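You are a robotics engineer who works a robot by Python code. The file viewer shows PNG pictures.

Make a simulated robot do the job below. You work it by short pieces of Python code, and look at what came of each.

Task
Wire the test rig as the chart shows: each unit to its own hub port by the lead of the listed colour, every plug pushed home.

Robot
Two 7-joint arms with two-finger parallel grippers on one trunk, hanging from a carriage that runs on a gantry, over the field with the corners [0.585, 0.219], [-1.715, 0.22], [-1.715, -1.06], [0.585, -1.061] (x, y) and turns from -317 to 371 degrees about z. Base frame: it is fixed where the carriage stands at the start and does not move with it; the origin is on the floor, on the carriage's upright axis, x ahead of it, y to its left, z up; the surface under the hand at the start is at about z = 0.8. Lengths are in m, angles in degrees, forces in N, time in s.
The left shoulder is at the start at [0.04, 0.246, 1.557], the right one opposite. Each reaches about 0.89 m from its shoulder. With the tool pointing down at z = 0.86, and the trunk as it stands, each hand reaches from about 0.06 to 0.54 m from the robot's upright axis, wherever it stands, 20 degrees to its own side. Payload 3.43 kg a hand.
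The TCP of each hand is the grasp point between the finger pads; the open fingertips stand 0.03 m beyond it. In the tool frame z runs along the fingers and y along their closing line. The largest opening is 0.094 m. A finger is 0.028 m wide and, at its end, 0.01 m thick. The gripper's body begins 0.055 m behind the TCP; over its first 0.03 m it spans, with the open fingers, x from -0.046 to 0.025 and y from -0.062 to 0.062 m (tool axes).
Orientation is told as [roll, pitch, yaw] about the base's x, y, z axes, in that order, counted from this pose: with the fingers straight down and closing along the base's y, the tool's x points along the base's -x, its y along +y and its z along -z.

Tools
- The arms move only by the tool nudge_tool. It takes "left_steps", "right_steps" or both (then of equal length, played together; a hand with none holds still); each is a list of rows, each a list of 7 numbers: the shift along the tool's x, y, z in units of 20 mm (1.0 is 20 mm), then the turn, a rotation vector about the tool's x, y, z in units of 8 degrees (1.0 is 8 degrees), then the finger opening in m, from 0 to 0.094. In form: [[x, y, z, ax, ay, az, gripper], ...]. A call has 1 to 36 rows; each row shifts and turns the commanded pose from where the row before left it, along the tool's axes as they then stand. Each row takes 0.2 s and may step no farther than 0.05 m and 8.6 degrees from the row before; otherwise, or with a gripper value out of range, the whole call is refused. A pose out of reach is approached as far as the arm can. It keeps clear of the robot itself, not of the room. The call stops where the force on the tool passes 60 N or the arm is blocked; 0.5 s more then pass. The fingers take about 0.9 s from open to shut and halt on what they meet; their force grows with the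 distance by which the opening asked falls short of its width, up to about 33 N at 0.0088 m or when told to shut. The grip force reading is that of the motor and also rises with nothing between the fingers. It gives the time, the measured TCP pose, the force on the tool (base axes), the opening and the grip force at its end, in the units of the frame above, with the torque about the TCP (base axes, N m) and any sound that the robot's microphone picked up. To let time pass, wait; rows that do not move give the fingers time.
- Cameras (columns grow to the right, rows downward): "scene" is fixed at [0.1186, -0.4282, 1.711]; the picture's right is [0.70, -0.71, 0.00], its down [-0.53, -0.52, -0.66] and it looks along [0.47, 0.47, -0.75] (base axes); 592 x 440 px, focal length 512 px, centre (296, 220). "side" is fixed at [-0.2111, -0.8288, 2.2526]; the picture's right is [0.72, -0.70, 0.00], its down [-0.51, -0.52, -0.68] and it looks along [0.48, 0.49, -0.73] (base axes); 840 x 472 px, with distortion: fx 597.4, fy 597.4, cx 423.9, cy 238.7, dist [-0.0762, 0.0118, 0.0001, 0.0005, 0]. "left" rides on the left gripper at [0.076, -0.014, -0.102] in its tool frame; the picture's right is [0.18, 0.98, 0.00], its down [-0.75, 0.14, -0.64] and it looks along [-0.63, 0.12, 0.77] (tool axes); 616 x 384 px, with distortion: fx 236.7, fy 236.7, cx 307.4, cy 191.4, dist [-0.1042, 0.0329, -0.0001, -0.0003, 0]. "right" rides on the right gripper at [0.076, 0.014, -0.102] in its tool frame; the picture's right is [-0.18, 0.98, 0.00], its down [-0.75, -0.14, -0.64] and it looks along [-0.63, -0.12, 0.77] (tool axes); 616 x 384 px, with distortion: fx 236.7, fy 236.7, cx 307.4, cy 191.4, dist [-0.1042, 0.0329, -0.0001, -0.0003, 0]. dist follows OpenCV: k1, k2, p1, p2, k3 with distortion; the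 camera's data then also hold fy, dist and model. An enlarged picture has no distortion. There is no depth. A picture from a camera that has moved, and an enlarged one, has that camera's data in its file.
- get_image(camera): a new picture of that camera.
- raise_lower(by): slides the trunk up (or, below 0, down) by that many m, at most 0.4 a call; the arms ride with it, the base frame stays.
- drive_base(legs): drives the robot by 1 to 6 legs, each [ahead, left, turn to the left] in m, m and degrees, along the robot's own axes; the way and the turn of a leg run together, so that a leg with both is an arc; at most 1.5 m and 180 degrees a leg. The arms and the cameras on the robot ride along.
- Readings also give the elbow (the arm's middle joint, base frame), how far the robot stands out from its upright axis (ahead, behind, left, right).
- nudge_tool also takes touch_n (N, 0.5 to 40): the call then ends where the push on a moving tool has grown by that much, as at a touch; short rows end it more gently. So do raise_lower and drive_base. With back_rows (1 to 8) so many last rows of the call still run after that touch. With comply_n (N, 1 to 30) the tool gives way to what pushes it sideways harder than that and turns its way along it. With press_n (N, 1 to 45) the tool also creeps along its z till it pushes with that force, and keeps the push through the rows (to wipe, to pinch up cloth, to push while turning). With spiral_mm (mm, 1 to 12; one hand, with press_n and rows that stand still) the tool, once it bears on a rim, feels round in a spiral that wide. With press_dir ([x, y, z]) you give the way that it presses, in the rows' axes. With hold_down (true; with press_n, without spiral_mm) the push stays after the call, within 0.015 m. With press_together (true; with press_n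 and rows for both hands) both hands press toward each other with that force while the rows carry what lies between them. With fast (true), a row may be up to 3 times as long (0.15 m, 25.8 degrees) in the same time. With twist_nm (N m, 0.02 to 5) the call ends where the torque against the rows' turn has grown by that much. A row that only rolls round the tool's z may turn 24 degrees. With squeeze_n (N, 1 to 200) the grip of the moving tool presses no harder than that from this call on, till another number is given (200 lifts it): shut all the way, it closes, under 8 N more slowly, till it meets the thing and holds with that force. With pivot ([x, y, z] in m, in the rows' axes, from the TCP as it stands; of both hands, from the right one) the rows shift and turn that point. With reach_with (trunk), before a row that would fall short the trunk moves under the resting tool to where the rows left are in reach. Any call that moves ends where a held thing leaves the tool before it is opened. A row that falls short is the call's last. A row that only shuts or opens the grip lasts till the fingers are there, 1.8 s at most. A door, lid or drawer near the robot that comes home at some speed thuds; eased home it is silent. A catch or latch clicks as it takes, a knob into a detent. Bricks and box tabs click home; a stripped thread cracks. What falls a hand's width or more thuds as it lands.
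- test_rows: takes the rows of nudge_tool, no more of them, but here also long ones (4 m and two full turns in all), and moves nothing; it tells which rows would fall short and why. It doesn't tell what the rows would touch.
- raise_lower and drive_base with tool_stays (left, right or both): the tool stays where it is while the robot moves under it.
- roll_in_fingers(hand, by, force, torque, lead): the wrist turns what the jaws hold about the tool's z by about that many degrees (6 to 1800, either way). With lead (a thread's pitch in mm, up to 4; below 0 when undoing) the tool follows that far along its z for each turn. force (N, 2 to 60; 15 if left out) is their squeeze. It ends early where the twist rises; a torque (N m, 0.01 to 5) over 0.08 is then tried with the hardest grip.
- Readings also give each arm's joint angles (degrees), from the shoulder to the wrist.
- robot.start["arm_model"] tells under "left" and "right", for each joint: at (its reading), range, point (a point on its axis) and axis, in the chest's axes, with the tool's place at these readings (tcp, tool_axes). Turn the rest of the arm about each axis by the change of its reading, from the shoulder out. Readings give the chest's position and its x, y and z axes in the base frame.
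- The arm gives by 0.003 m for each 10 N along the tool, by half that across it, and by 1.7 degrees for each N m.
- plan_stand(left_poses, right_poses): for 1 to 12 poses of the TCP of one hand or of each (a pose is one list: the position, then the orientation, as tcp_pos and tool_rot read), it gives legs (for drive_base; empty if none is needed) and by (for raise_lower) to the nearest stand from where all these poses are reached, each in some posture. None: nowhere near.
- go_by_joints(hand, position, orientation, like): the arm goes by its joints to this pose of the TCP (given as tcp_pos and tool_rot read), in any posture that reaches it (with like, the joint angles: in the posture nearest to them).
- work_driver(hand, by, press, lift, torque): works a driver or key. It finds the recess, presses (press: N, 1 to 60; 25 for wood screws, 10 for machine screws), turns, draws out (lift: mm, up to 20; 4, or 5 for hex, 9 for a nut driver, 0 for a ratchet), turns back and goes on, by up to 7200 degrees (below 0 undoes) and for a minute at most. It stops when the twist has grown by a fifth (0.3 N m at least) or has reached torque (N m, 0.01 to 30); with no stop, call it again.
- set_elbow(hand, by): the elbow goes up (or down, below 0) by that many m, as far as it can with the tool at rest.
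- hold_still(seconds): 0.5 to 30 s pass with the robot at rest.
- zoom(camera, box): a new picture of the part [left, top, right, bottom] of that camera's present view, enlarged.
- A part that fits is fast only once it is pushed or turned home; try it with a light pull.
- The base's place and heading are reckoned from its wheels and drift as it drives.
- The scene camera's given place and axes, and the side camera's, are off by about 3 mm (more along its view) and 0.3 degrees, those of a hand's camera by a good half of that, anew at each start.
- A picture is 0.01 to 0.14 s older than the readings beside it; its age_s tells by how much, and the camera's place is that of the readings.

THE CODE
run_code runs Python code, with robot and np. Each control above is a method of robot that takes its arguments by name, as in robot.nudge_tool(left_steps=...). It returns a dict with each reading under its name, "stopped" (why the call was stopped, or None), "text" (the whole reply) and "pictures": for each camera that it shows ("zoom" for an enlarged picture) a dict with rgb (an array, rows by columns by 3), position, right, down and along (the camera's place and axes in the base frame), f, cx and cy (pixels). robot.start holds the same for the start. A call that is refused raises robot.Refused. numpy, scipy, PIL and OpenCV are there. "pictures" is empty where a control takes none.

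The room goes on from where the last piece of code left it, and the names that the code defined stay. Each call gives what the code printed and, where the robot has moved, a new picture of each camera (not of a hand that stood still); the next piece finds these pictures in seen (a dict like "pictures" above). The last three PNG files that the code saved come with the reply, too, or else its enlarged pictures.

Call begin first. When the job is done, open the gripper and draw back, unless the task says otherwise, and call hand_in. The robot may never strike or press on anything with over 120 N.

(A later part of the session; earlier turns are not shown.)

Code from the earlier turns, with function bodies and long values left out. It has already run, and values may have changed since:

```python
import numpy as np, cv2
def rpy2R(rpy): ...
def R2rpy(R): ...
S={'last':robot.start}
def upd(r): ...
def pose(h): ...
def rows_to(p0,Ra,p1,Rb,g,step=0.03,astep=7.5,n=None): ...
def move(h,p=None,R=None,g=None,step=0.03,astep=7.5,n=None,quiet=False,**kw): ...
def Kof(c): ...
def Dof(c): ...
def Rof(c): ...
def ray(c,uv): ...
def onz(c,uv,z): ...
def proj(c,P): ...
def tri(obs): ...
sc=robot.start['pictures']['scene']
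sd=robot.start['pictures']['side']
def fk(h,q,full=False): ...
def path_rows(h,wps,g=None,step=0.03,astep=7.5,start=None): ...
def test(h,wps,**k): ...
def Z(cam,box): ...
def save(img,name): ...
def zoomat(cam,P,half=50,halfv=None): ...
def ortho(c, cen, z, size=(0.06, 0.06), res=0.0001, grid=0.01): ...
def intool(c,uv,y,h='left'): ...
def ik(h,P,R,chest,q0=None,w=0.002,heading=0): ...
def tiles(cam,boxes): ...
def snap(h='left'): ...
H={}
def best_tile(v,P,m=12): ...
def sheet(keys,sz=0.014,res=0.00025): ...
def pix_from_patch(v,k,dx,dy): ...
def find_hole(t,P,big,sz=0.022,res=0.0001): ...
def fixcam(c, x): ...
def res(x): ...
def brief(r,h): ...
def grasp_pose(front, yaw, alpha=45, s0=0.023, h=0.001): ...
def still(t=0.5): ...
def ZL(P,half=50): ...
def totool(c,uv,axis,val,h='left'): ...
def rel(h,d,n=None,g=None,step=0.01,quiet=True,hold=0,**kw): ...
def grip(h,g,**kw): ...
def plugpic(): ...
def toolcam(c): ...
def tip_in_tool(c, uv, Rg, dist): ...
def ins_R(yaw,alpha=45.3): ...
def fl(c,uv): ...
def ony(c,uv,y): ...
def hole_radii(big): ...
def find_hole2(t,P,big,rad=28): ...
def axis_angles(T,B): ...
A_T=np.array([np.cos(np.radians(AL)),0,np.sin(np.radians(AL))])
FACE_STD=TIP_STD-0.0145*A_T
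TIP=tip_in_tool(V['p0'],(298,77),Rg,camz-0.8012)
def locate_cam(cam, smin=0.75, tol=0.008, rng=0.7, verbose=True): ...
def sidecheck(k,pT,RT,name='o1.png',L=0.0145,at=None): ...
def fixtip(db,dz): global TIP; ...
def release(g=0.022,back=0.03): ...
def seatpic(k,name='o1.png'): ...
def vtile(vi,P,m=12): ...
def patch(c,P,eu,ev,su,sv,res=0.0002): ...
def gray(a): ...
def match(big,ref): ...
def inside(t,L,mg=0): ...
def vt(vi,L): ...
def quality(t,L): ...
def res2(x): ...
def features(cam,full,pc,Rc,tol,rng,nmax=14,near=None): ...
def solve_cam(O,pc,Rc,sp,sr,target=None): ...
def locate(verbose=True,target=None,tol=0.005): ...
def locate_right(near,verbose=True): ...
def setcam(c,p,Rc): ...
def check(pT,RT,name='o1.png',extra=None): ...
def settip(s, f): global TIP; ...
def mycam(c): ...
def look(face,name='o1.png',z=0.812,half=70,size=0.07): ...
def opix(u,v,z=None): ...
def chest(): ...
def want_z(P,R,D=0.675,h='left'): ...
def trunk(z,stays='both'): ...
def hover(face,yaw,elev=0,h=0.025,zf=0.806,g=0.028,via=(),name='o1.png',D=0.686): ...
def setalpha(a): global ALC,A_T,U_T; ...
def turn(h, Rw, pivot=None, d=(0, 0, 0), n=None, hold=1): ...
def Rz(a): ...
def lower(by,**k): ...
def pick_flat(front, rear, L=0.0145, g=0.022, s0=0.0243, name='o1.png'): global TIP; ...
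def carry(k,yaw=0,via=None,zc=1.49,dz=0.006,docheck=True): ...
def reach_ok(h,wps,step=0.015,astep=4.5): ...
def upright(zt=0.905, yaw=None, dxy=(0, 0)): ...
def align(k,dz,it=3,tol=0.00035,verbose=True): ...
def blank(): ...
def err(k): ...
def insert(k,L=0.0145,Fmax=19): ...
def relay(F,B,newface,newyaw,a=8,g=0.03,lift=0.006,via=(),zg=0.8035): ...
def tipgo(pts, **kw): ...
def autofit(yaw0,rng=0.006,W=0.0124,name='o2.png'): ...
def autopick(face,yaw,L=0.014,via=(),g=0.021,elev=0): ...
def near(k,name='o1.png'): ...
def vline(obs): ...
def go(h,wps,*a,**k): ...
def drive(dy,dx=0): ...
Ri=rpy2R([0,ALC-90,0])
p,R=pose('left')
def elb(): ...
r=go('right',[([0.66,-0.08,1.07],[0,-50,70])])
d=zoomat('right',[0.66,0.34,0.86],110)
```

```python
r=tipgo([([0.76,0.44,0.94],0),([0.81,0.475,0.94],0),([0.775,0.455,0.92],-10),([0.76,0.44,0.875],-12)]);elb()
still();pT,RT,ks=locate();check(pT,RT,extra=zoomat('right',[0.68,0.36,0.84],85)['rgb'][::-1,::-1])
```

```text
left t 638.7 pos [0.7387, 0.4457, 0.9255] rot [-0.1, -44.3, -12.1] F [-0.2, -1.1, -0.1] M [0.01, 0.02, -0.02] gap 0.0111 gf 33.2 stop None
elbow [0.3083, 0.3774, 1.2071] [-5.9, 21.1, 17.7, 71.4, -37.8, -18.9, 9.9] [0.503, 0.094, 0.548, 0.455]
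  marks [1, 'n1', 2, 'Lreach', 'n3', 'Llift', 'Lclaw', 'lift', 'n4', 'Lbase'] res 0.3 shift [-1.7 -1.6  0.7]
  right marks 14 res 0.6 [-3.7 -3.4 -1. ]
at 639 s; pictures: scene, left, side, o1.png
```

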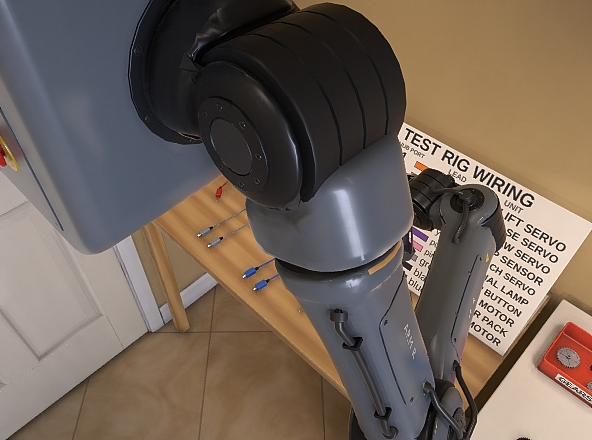

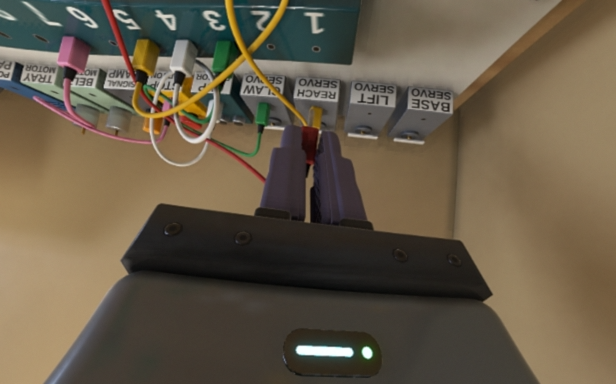

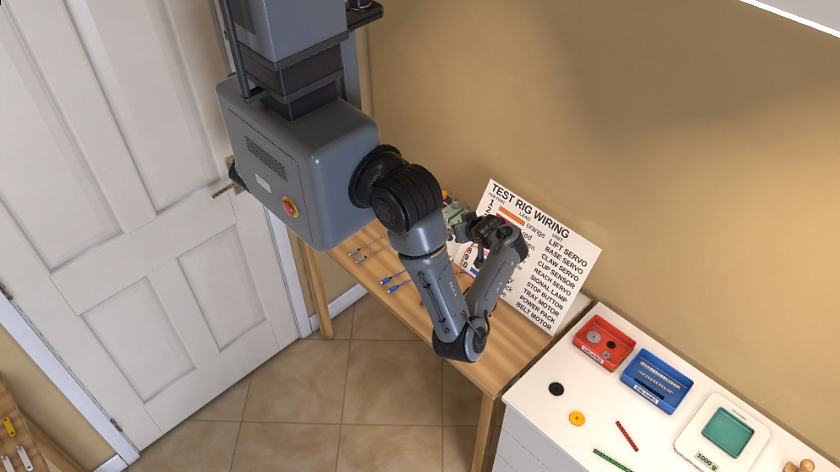

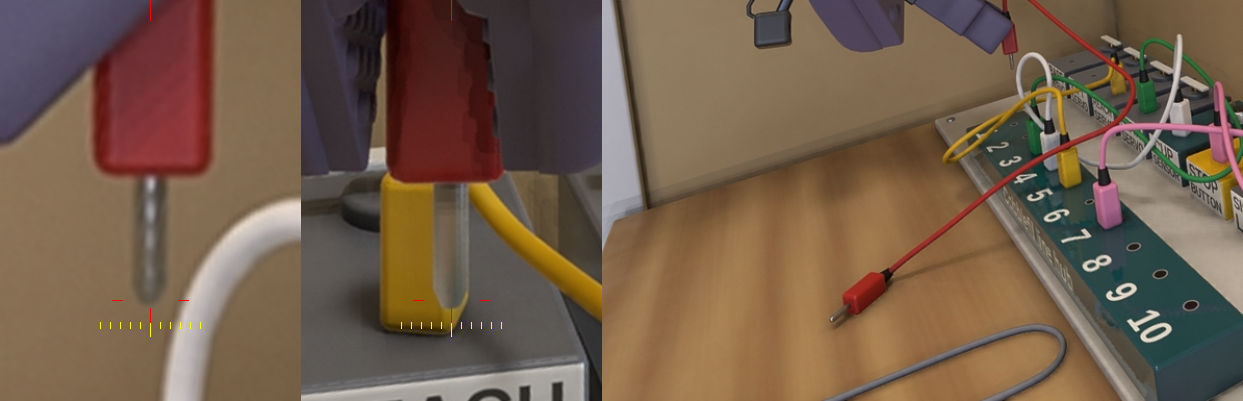

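```python
settip((149,304),(450,308))
r=tipgo([([0.757,0.447,0.86],-20),([0.756,0.445,0.839],-20)],step=0.006)
a=Z('left',[170,0,450,175])
r=tipgo([(H[2]+[0,-0.002,0.006],-28)],step=0.005)
pT,RT=align(2,0.005,it=1,tol=0.0007);b_=Z('left',[170,0,450,175]);e=zoomat('right',H[2]+[-0.02,0,0.02],50)
save(np.hstack([a['rgb'][::-1,::-1],b_['rgb'][::-1,::-1]]),'o1.png');save(e['rgb'][::-1,::-1],'o2.png');elb()
```

```text
tip change [-0.1  0.1 -0.6] miss 0.29 TIP [ 0.0198 -0.0001  0.0542]
left t 641.2 pos [0.7334, 0.455, 0.891] rot [0.1, -44.4, -19.7] F [-0.6, -1.3, 0.3] M [-0.01, -0.01, 0.01] gap 0.0111 gf 33.1 stop None
left t 643.3 pos [0.7351, 0.4165, 0.8903] rot [0.1, -44.8, -28.2] F [0.0, 0.3, -0.6] M [0.01, -0.01, 0.0] gap 0.0111 gf 32.9 stop None
  err [ 1.5  -2.24  0.58] 10
  err [-0.56 -0.05  1.51] 10
elbow [0.3434, 0.3919, 1.2161] [0.9, 25.1, 11.3, 56.3, -46.4, -9.2, -1.7] [0.5, 0.094, 0.57, 0.455]
at 645 s; pictures: scene, left, side, o1.png, o2.png
```

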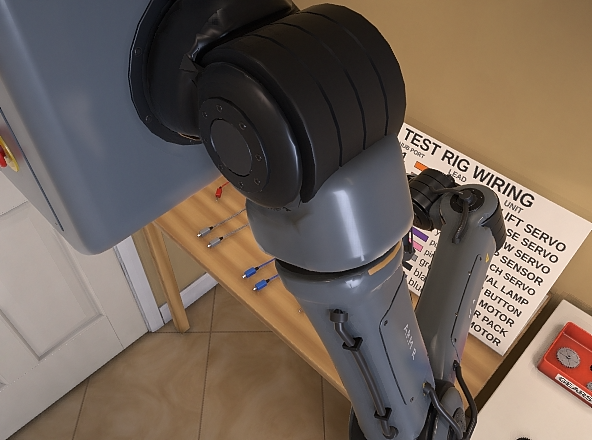

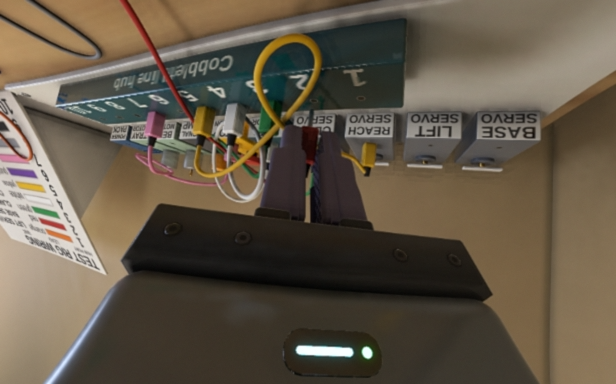

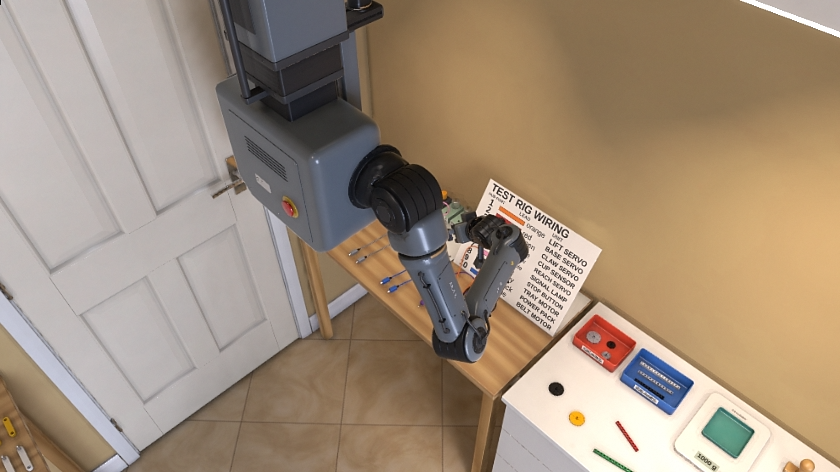

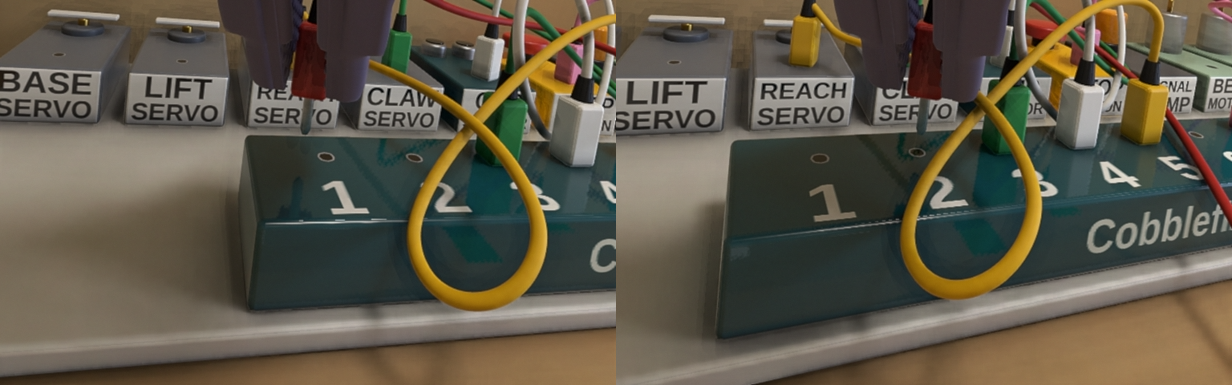

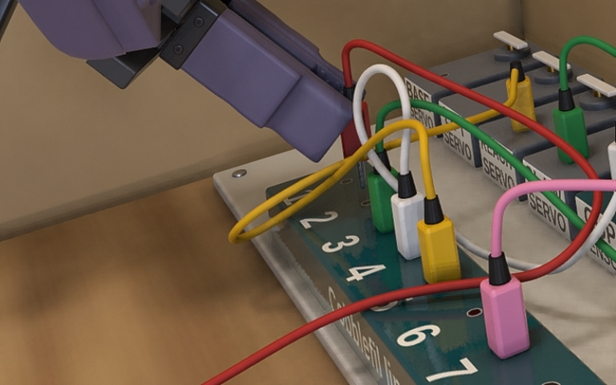

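```python
ok=insert(2,L=0.014);print(ok)
if ok:
    release(0.018);seatpic(2)
    r=go('left',[(pose('left')[0]+[-0.01,0,0.06],[0,-42,-20]),([0.66,0.33,0.97],[0,-10,0]),([0.61,0.29,0.92],[0,3,5])],g=0.02,touch_n=8);grip('left',0.07);still()
    c=look((0.62,0.29),name='o2.png',half=100,size=0.12)
else: near(2)
```

```text
[[-0.0, -0.6, 3.7], [0.1, -0.1, 1.8, 0.2], [0.0, -0.0, 0.8, 1.0], [0.1, 0.1, -0.9, 0.7], [0.2, -0.0, -3.0, 0.8]]
6.0mm/4N 8.3mm/5N 10.1mm/11N 13.1mm/8N 14.1mm/9N 14.2mm/15N 14.3mm/21N end [  0.4  -0.  -14.3] [-4.7, -3.0, 21.2] []
True
left t 680.8 pos [0.6119, 0.2935, 0.9211] rot [0.4, 3.1, 5.3] F [0.1, -0.2, 0.0] M [-0.01, 0.0, -0.03] gap 0.0198 gf 0.0 stop None
left t 681.9 pos [0.6118, 0.2935, 0.921] rot [0.4, 3.1, 5.4] F [-0.3, 0.7, -0.6] M [0.01, 0.02, -0.03] gap 0.0702 gf 0.1 stop None
at 682 s; pictures: scene, left, side, o1.png, o2.png
```

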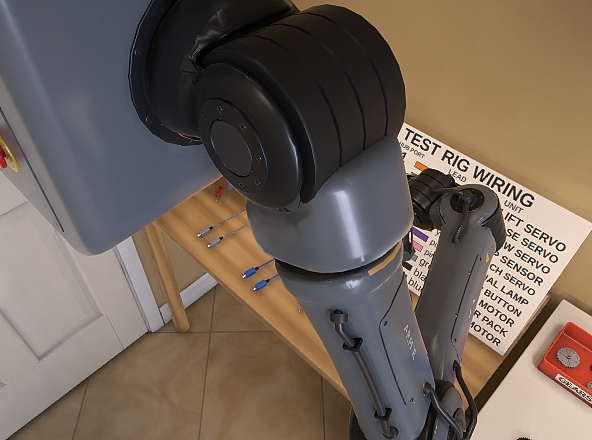

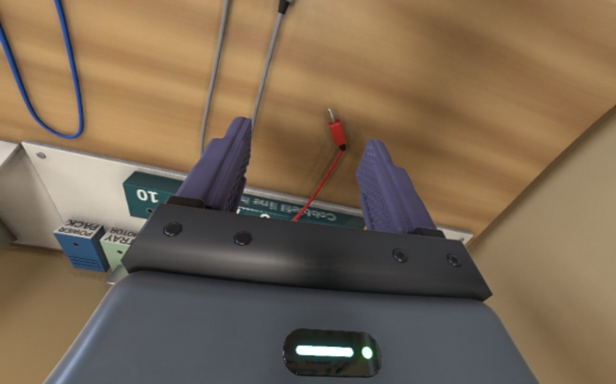

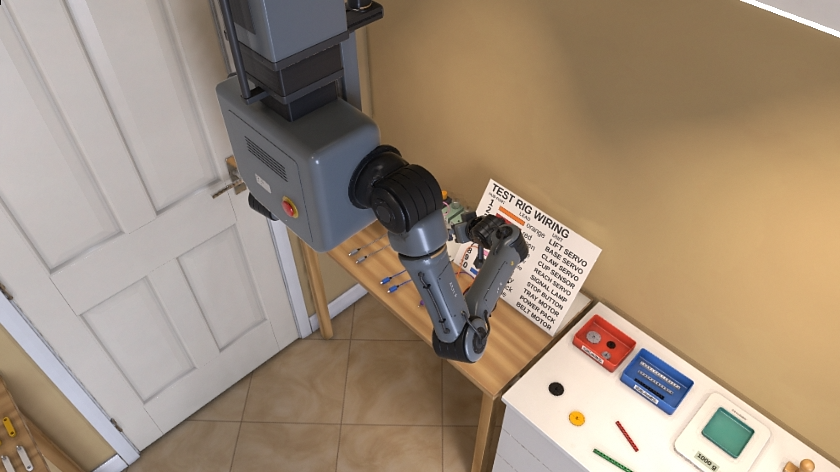

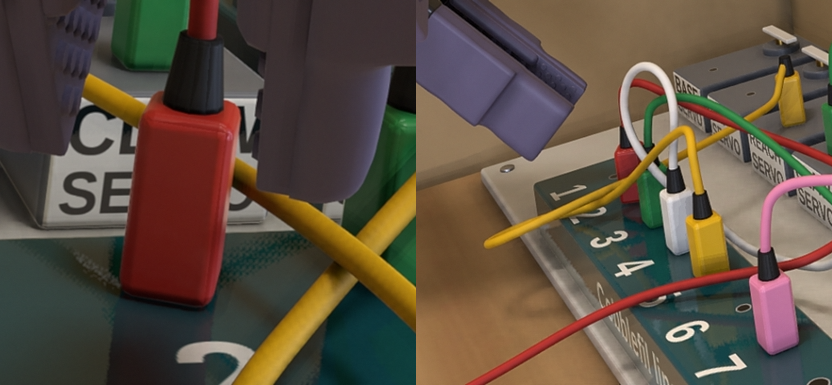

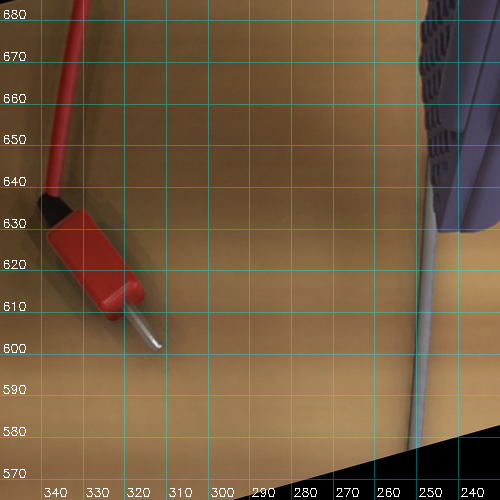

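```python
relay(opix(119,293),opix(65,224),(0.572,0.335),0)
autopick((0.572,0.335),0)
```

```text
len 21.0 yaw 38.0 [0.6147 0.3214 0.812 ]
left t 687.3 pos [0.6289, 0.3347, 0.8365] rot [0.2, 7.7, 38.0] F [0.1, 0.3, 0.4] M [0.02, -0.01, 0.01] gap 0.0109 gf 33.1 stop None
left t 689.9 pos [0.592, 0.3351, 0.8395] rot [-0.1, 8.1, 0.2] F [-0.4, -0.4, -0.2] M [-0.01, 0.01, -0.01] gap 0.0109 gf 33.2 stop None
left t 691.1 pos [0.5925, 0.3366, 0.835] rot [0.0, 8.0, -0.3] F [0.9, -0.7, 1.7] M [0.03, -0.04, 0.01] gap 0.0109 gf 32.7 stop stopped in row 2 (left hand): the force on the tool changed by as much as was asked; the commanded pose now lies on the row's line, as far along as the tool got
   >> stopped in row 2 (left hand): the force on the tool changed by as much as was asked; the commanded pose now lies on the row's line, as far along as the tool got
left t 692.5 pos [0.5906, 0.3329, 0.8357] rot [0.0, 8.0, -0.3] F [-0.2, -0.2, -0.4] M [0.02, 0.0, 0.02] gap 0.0257 gf 0.1 stop None
left t 695.8 pos [0.6108, 0.3363, 0.8552] rot [-0.2, 45.1, 0.2] F [-0.1, 0.9, 0.0] M [0.0, 0.0, 0.0] gap 0.0281 gf 0.0 stop None
[32.0, 10.6, 3.7, 14.2, -31.1, -91.9, 20.1] [0.5129, 0.3086, 1.2506] [0.2695, -0.0004, 1.5201]
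fit [5. 5. 5. 5.] yaw -3.0 [0.5777 0.3335 0.812 ]
len 24.0 yaw -3.0
touch True corner [0.6035 0.3331 0.8032] [-0.2, 0.4, 0.2]
left t 702.4 pos [0.6154, 0.3316, 0.8333] rot [-0.1, 45.1, -2.7] F [0.1, 0.5, 0.5] M [-0.04, -0.02, 0.02] gap 0.0106 gf 33.1 stop None
alpha 45.1
at 705 s; pictures: scene, right, left, side, o1.png
```

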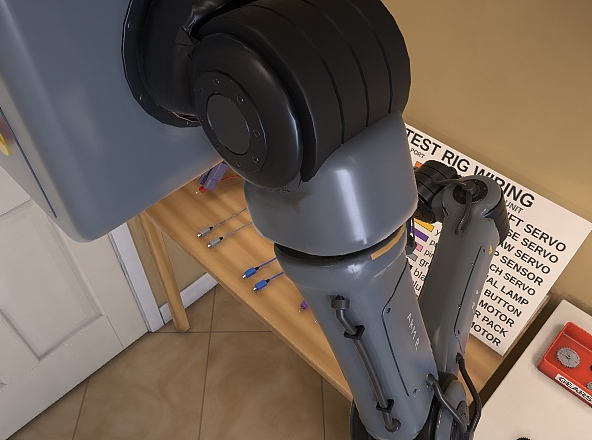

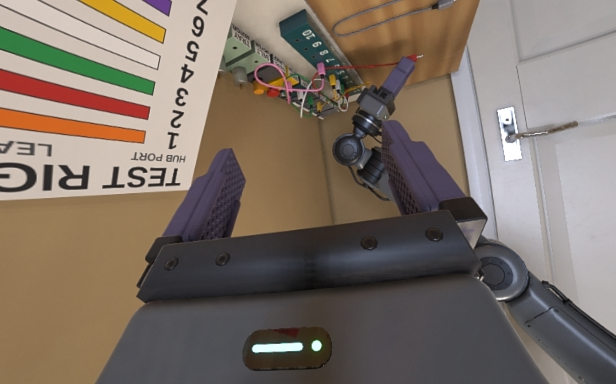

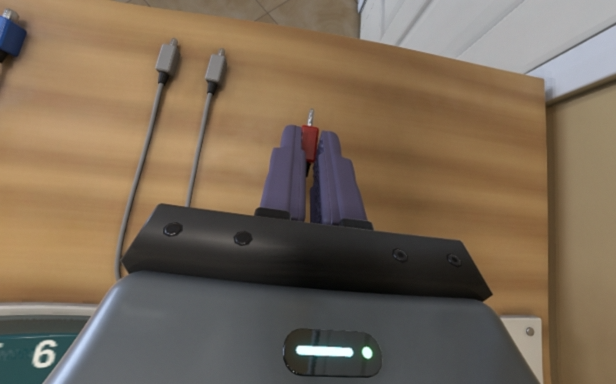

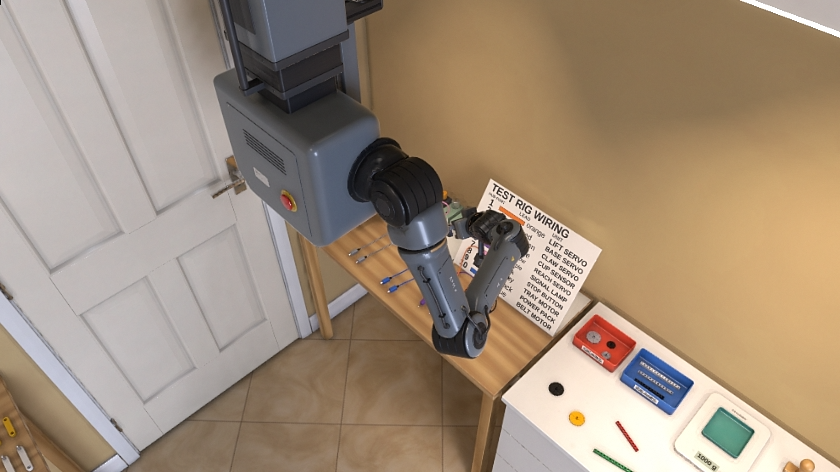

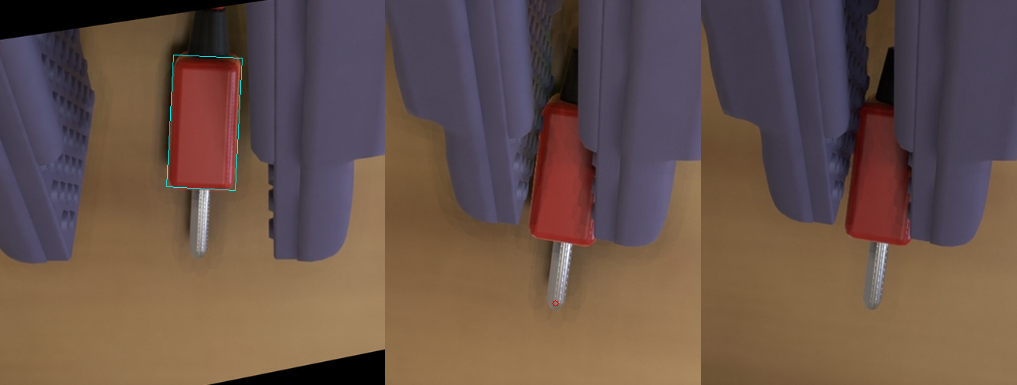

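```python
upright(0.95,0,(0.04,-0.02))
trunk(1.52)
r=tipgo([([0.75,0.30,0.99],0),([0.79,0.40,1.0],10)]);elb()
r=tipgo([([0.80,0.50,0.95],25),([0.83,0.54,0.91],28),(H['base']+[0,0,0.04],28)]);elb()
still();pT,RT,ks=locate();check(pT,RT,extra=zoomat('right',[0.78,0.42,0.86],70)['rgb'][::-1,::-1])
```

```text
left t 709.2 pos [0.6564, 0.3126, 0.9515] rot [0.0, -44.5, -0.2] F [-0.7, 0.2, 0.4] M [-0.01, 0.02, 0.0] gap 0.0106 gf 33.7 stop None
trunk [0.2693, -0.0015, 1.521] None
left t 719.6 pos [0.765, 0.3982, 1.0523] rot [-0.3, -45.0, 10.3] F [-0.1, -0.1, 0.4] M [-0.03, 0.01, 0.0] gap 0.0106 gf 32.8 stop None
elbow [0.2774, 0.4058, 1.2256] [-12.1, 28.6, 1.4, 102.8, -14.4, -44.9, 40.6] [0.531, 0.094, 0.478, 0.458]
left t 728.7 pos [0.8276, 0.5367, 0.9262] rot [-0.2, -45.1, 27.9] F [0.7, 0.1, -0.2] M [-0.02, 0.01, -0.02] gap 0.0106 gf 32.8 stop None
elbow [0.3974, 0.388, 1.2243] [10.9, 25.3, -3.2, 54.4, -1.4, -25.4, 36.4] [0.594, 0.094, 0.569, 0.458]
  marks ['base', 'Lbase'] res 0.4 shift [-2.3 -0.5  0.4]
  right marks 14 res 0.8 [-3.4 -2.1  0.4]
at 729 s; pictures: scene, left, side, o1.png
```

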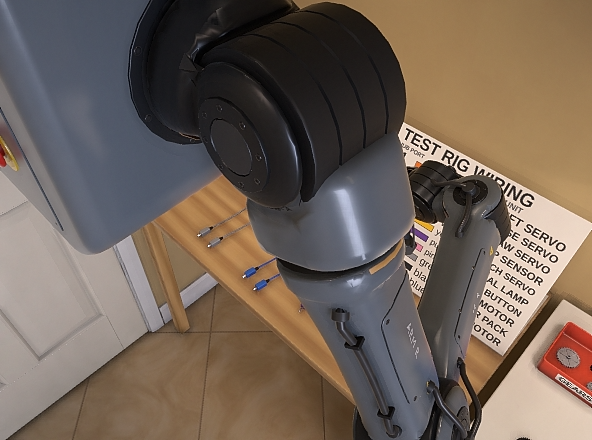

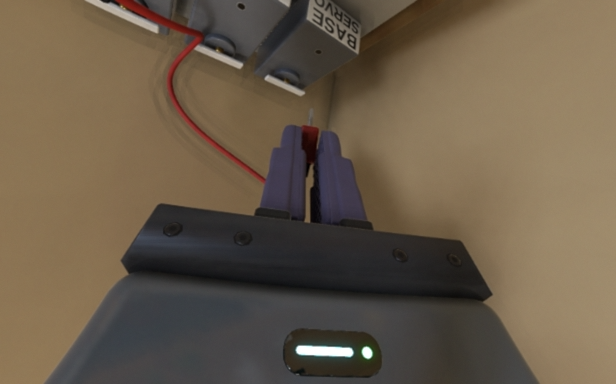

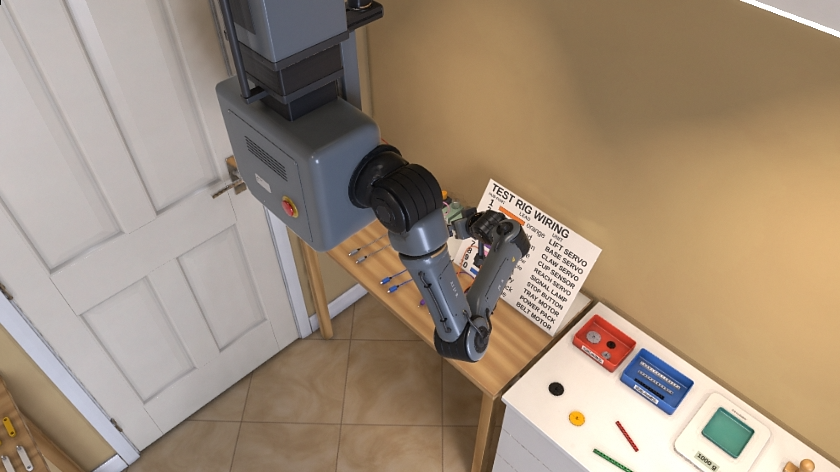

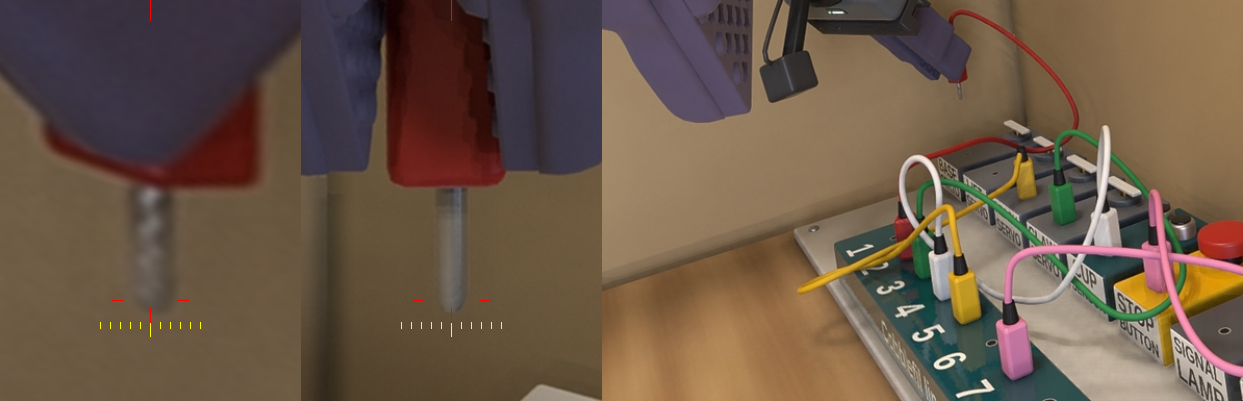

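```python
TIP=TIP+A_T*0.0011+[0,-0.00015,0]
r=tipgo([(H['base']+[0,0,0.03],18),(H['base']+[0,0,0.007],18)],step=0.008);elb()
pT,RT=align('base',0.005,it=1,tol=0.0007);print(locate()[2]);near('base')
```

```text
left t 731.2 pos [0.8224, 0.5399, 0.8897] rot [0.4, -44.5, 17.9] F [-0.1, -1.1, 0.4] M [-0.02, -0.01, 0.03] gap 0.0106 gf 32.8 stop None
elbow [0.4182, 0.3937, 1.2369] [15.6, 26.6, -5.7, 40.7, -8.5, -12.4, 32.0] [0.588, 0.094, 0.578, 0.458]
  err [-1.63  0.74 -0.36] 4
  err [-0.02  0.59 -0.37] 4
  marks ['base', 'Lbase', 'lift', 'Llift'] res 0.3 shift [-2.5 -0.8 -0. ]
['base', 'Lbase', 'lift', 'Llift']
at 733 s; pictures: scene, left, side, o1.png
```

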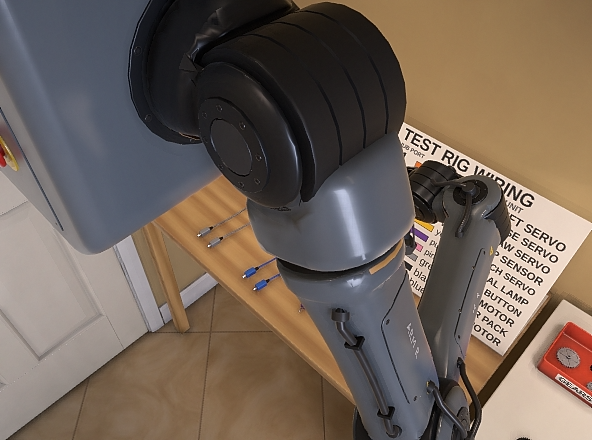

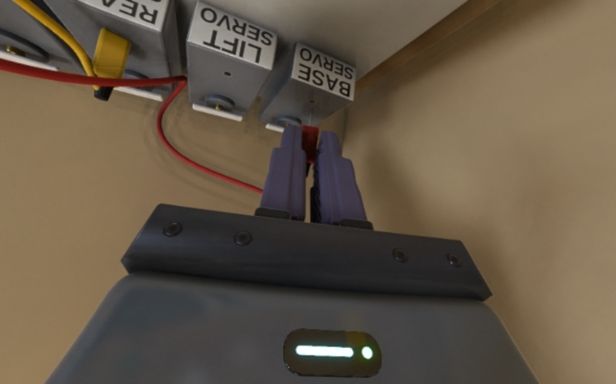

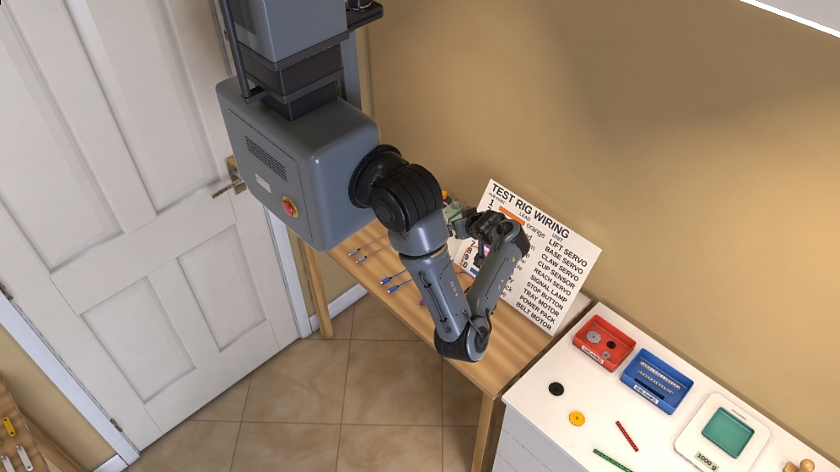

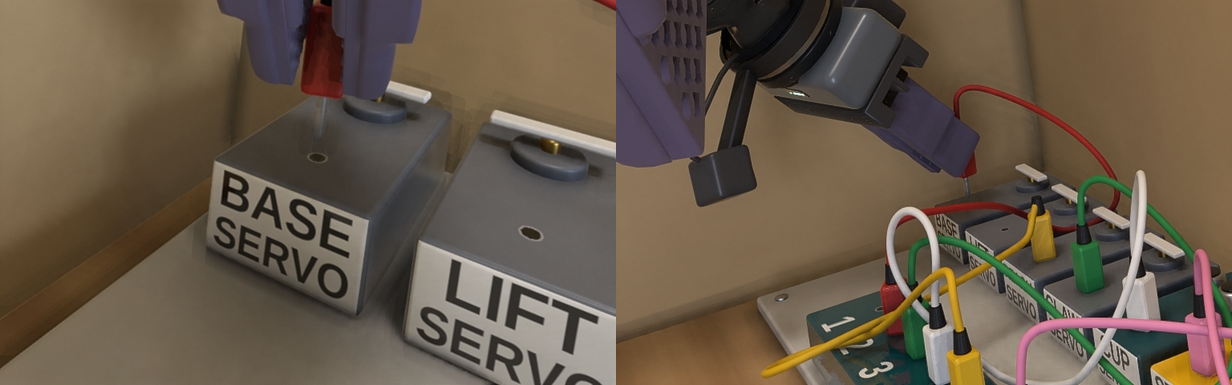

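```python
ok=insert('base',L=0.014);print(ok)
if ok:
    release(0.02);seatpic('base')
    r=go('left',[(pose('left')[0]+[-0.01,-0.005,0.07],[0,-45,18]),([0.72,0.42,1.0],[0,-25,5]),([0.62,0.22,0.99],[0,-10,0])],g=0.02,touch_n=8);elb()
    r=go('right',[([0.62,-0.28,1.10],[0,-35,25])],quiet=True)
    r=drive(-0.25)
    r=go('left',[([0.60,-0.075,0.92],[0,-5,5])],g=0.06);still();elb()
    b1=mycam(zoomat('left',[0.62,-0.09,0.81],55))
    r=go('left',[([0.65,-0.06,0.92],[0,15,10])],g=0.06,quiet=True);still();elb()
    b2=mycam(zoomat('left',[0.62,-0.09,0.81],55))
    save(np.hstack([b1['rgb'][::-1,::-1],b2['rgb'][::-1,::-1]]),'o2.png')
else: near('base')
```

```text
[[0.1, 0.6, 4.5], [-0.0, 0.6, 3.6, 0.2], [0.6, -0.1, 1.9, 0.5], [0.1, 0.1, 0.5, -0.4], [-0.1, 0.1, -1.7, 0.0], [0.2, -0.0, -2.8, 0.6], [0.3, -0.0, -4.2, 2.6]]
8.1mm/4N 10.2mm/10N 13.2mm/8N 14.5mm/10N 14.5mm/18N 14.6mm/23N end [  1.1   0.3 -14.6] [-9.2, -4.3, 22.6] []
True
left t 773.9 pos [0.6207, 0.2197, 0.9888] rot [0.0, -10.6, 0.2] F [-0.4, 0.0, -0.6] M [-0.04, 0.01, -0.02] gap 0.0195 gf 0.1 stop None
elbow [0.2711, 0.3089, 1.1865] [-11.7, 11.1, -1.6, 108.0, -63.2, -79.1, 68.5] [0.455, 0.094, 0.37, 0.458]
base [0.267, -0.2506, 0.5] None
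left t 778.8 pos [0.5997, -0.0741, 0.9198] rot [0.4, -5.2, 5.0] F [0.1, 0.1, -1.3] M [0.02, -0.05, 0.02] gap 0.0599 gf 0.1 stop None
elbow [0.2932, 0.0911, 1.1958] [-7.7, 18.1, -21.5, 97.0, -43.3, -74.0, 72.2] [0.4, 0.129, 0.414, 0.517]
elbow [0.3798, -0.0298, 1.1888] [7.0, -5.7, 11.3, 72.8, -60.5, -98.0, 60.8] [0.492, 0.129, 0.317, 0.517]
at 782 s; pictures: scene, right, left, side, o1.png, o2.png
```

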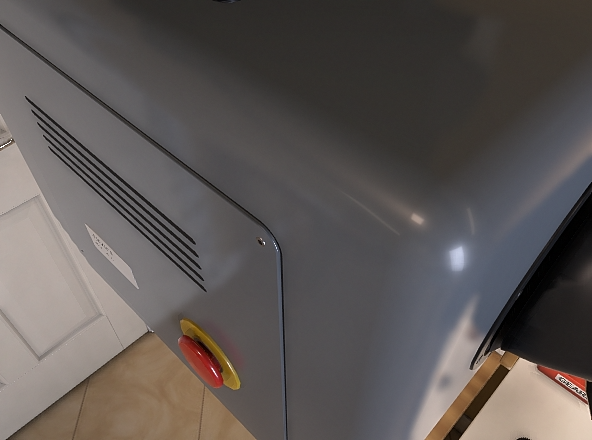

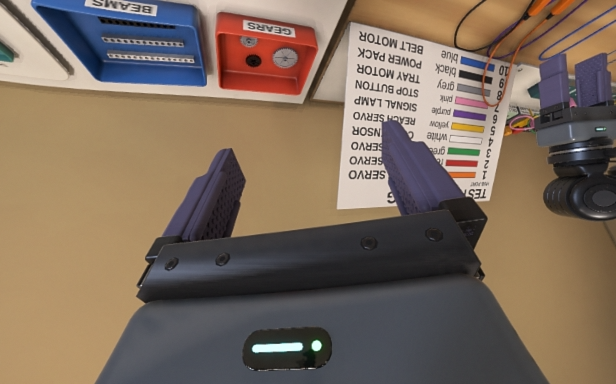

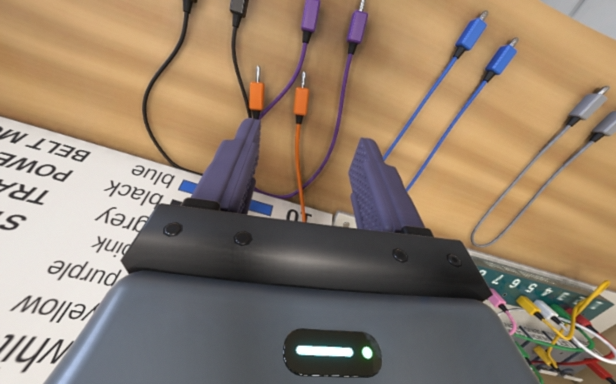

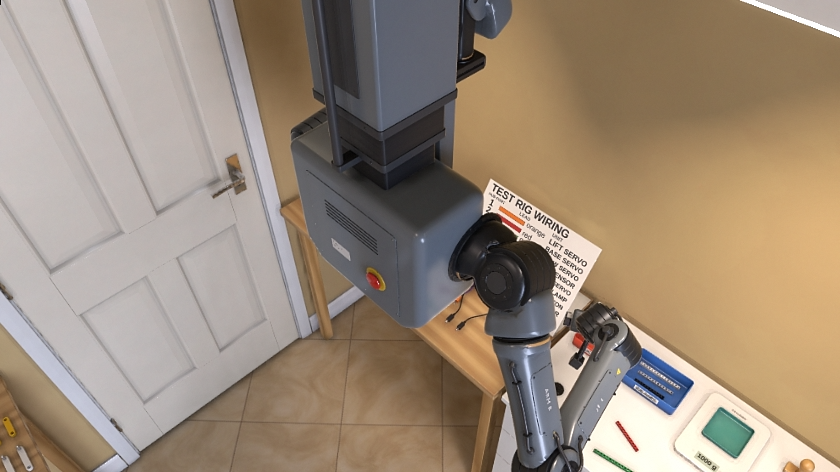

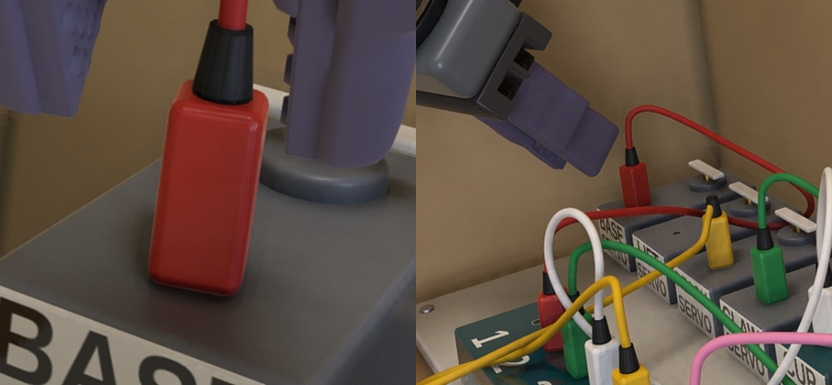

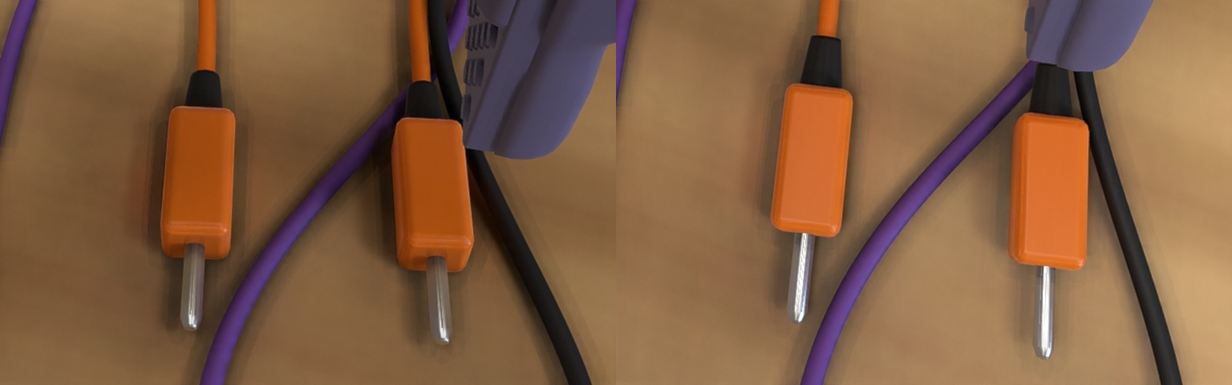

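```python
T,e1=tri([(b1,fl(b1,(190,329))),(b2,fl(b2,(182,321)))]);B,e2=tri([(b1,fl(b1,(205,73))),(b2,fl(b2,(210,39)))])
print(T,e1,B,e2,np.linalg.norm(B-T),axis_angles(T,B))
print(tri([(b1,fl(b1,(165,222))),(b2,fl(b2,(160,220)))]),tri([(b1,fl(b1,(174,110))),(b2,fl(b2,(175,88)))]))
# chart plane from its corners in the first pictures
cTL=tri([(sc,(402,122)),(sd,(490,179))])[0];cBR=onz(sc,(502,355),0.80);cBL=onz(sc,(345,243),0.80);print(cTL,cBR,cBL)
nrm=np.cross(cBL-cBR,cTL-cBL);nrm/=np.linalg.norm(nrm);nrm*=np.sign(-nrm[0]);CHP=(cBL,nrm);print(nrm)
def chart_clear(P,R):
    pts={'block':([-0.046,0,-0.095],0.0),'flange':([0,0,-0.135],0.048),'wrist':([0,0,-0.19],0.058)}
    return {k:round(float((P+R@np.array(v)-cBL)@nrm-r_),3) for k,(v,r_) in pts.items()}
for a in (45,40,35):
    R=rpy2R([0,a,12]);P=np.array([0.607,-0.073,0.806])-R@FACE_STD;print(a,chart_clear(P,R))
blank()
```

```text
[ 0.5933 -0.077   0.8067] [1.4296609085955866e-05, 1.4296609085975151e-05] [ 0.638  -0.0668  0.8089] [0.00013351017740555809, 0.00013351017740555998] 0.04583372015761327 (np.float64(12.764019233212895), np.float64(2.7022466050852274))
(array([ 0.6066, -0.0687,  0.8129]), [9.029019841139062e-05, 9.029019841145329e-05]) (array([ 0.6276, -0.0639,  0.8116]), [0.00014852858938476824, 0.00014852858938475821])
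[0.9126 0.0335 1.0266] [ 0.7256 -0.3875  0.8   ] [0.7235 0.0103 0.8   ]
[-0.7677 -0.0041  0.6409]
45 {'block': 0.028, 'flange': 0.022, 'wrist': 0.008}
40 {'block': 0.04, 'flange': 0.038, 'wrist': 0.028}
35 {'block': 0.052, 'flange': 0.053, 'wrist': 0.048}
at 782 s; pictures: o1.png
```

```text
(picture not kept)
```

```python
relay(np.array([0.6062,-0.074,0.812]),np.array([0.6294,-0.0688,0.812]),(0.53,0.003),-5,g=0.026,lift=0.022)
autopick((0.53,0.003),-5)
```

```text
len 23.8 yaw 12.6 [ 0.6062 -0.074   0.812 ]
left t 786.4 pos [0.6214, -0.0706, 0.8342] rot [-0.2, 8.2, 12.8] F [-0.3, 1.4, 0.2] M [0.02, -0.03, 0.01] gap 0.011 gf 33.0 stop None
left t 791.9 pos [0.5507, 0.0006, 0.8567] rot [0.2, 7.9, -5.2] F [-0.4, 0.1, -0.2] M [-0.02, 0.04, 0.01] gap 0.0109 gf 33.0 stop None
left t 794.7 pos [0.5473, 0.0008, 0.8355] rot [0.2, 8.0, -5.1] F [0.4, -0.7, -0.1] M [0.0, -0.01, 0.0] gap 0.0259 gf 0.1 stop None
trunk [0.2694, -0.2509, 1.5495] None
left t 799.1 pos [0.5674, 0.0005, 0.8535] rot [-0.1, 45.2, -4.8] F [-0.1, 0.1, -0.1] M [0.0, -0.03, 0.02] gap 0.0279 gf 0.0 stop None
[28.4, 4.3, -4.9, 14.1, -41.6, -86.4, 35.2] [0.497, 0.0219, 1.266] [0.2693, -0.2508, 1.5496]
fit [5. 5. 5. 5.] yaw -5.0 [0.5332 0.0009 0.812 ]
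len 24.0 yaw -5.0
touch True corner [ 0.5567 -0.0017  0.8018] [0.9, -1.0, -0.1]
left t 805.4 pos [0.5701, -0.0034, 0.8319] rot [-0.2, 45.3, -4.8] F [-0.5, 0.5, 0.1] M [-0.02, 0.02, 0.0] gap 0.0106 gf 33.3 stop None
alpha 45.3
at 808 s; pictures: scene, right, left, side, o1.png
```

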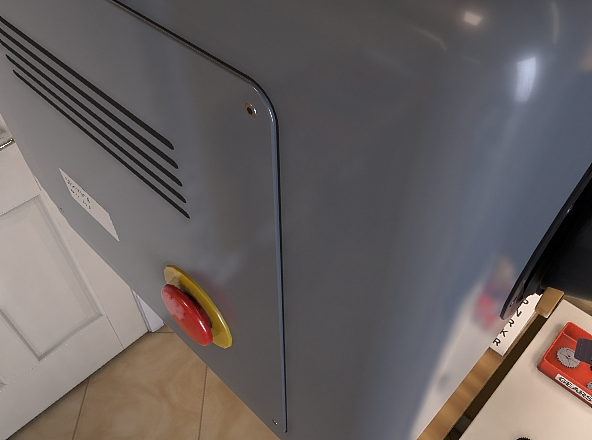

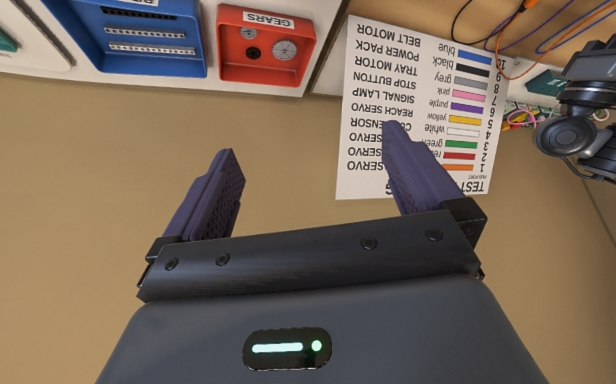

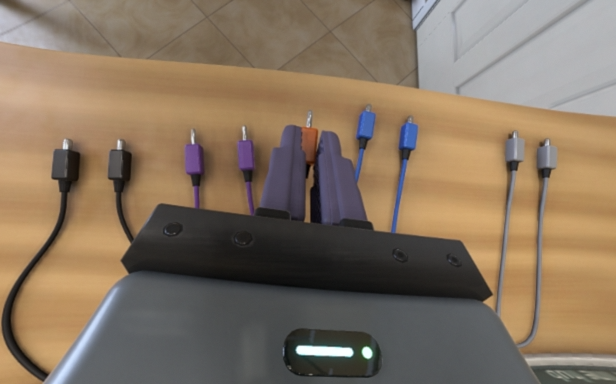

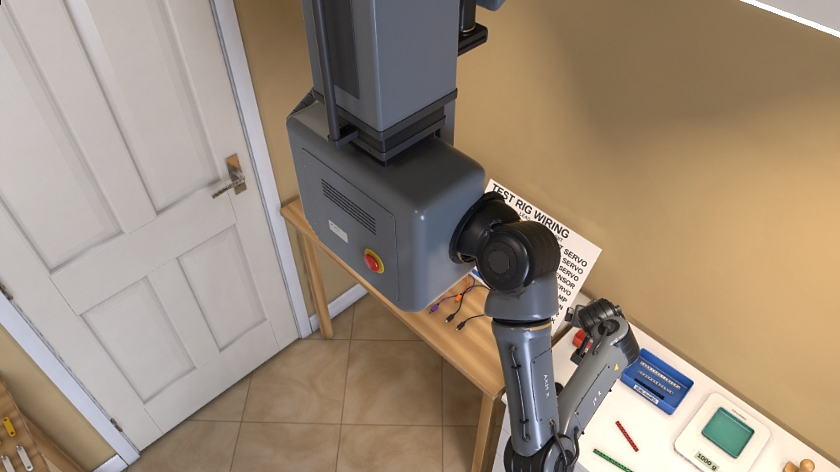

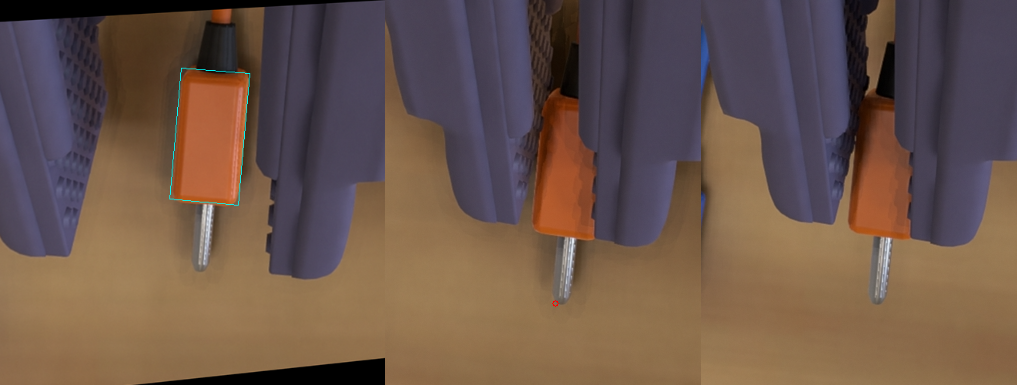

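```python
def tuck():
    r=S['last']
    if r['left_elbow'][1]-chest()[1]>0.37 and r['left_elbow'][2]>chest()[2]-0.29:
        upd(robot.set_elbow(hand='left',by=-0.2));print('tucked')
    elb()
upright(0.95,0,(0.03,0.0))
Ri=rpy2R([0,ALC-90,0])
trunk(1.61,'right')
p,R=pose('left')
r=go('left',[([0.61,-0.02,1.10],Ri),([0.61,-0.02,1.18],Ri)],step=0.012,touch_n=5);tuck();still(1)
d=zoomat('right',[0.64,-0.04,0.92],110);save(d['rgb'][::-1,::-1],'o1.png')
```

```text
left t 812.1 pos [0.6006, -0.0024, 0.9513] rot [0.4, -44.6, -0.3] F [0.8, 0.9, -0.5] M [-0.01, 0.0, 0.0] gap 0.0106 gf 32.9 stop None
trunk [0.2697, -0.2508, 1.6091] None
left t 822.0 pos [0.6083, -0.0197, 1.1804] rot [-0.1, -44.8, 0.0] F [-0.5, -0.3, 0.0] M [-0.01, 0.01, -0.01] gap 0.0106 gf 32.6 stop None
tucked
elbow [0.1372, 0.1006, 1.3372] [-37.3, 20.0, -15.6, 132.5, 18.9, -48.4, 7.1] [0.399, 0.209, 0.425, 0.482]
at 825 s; pictures: scene, left, side, o1.png
```

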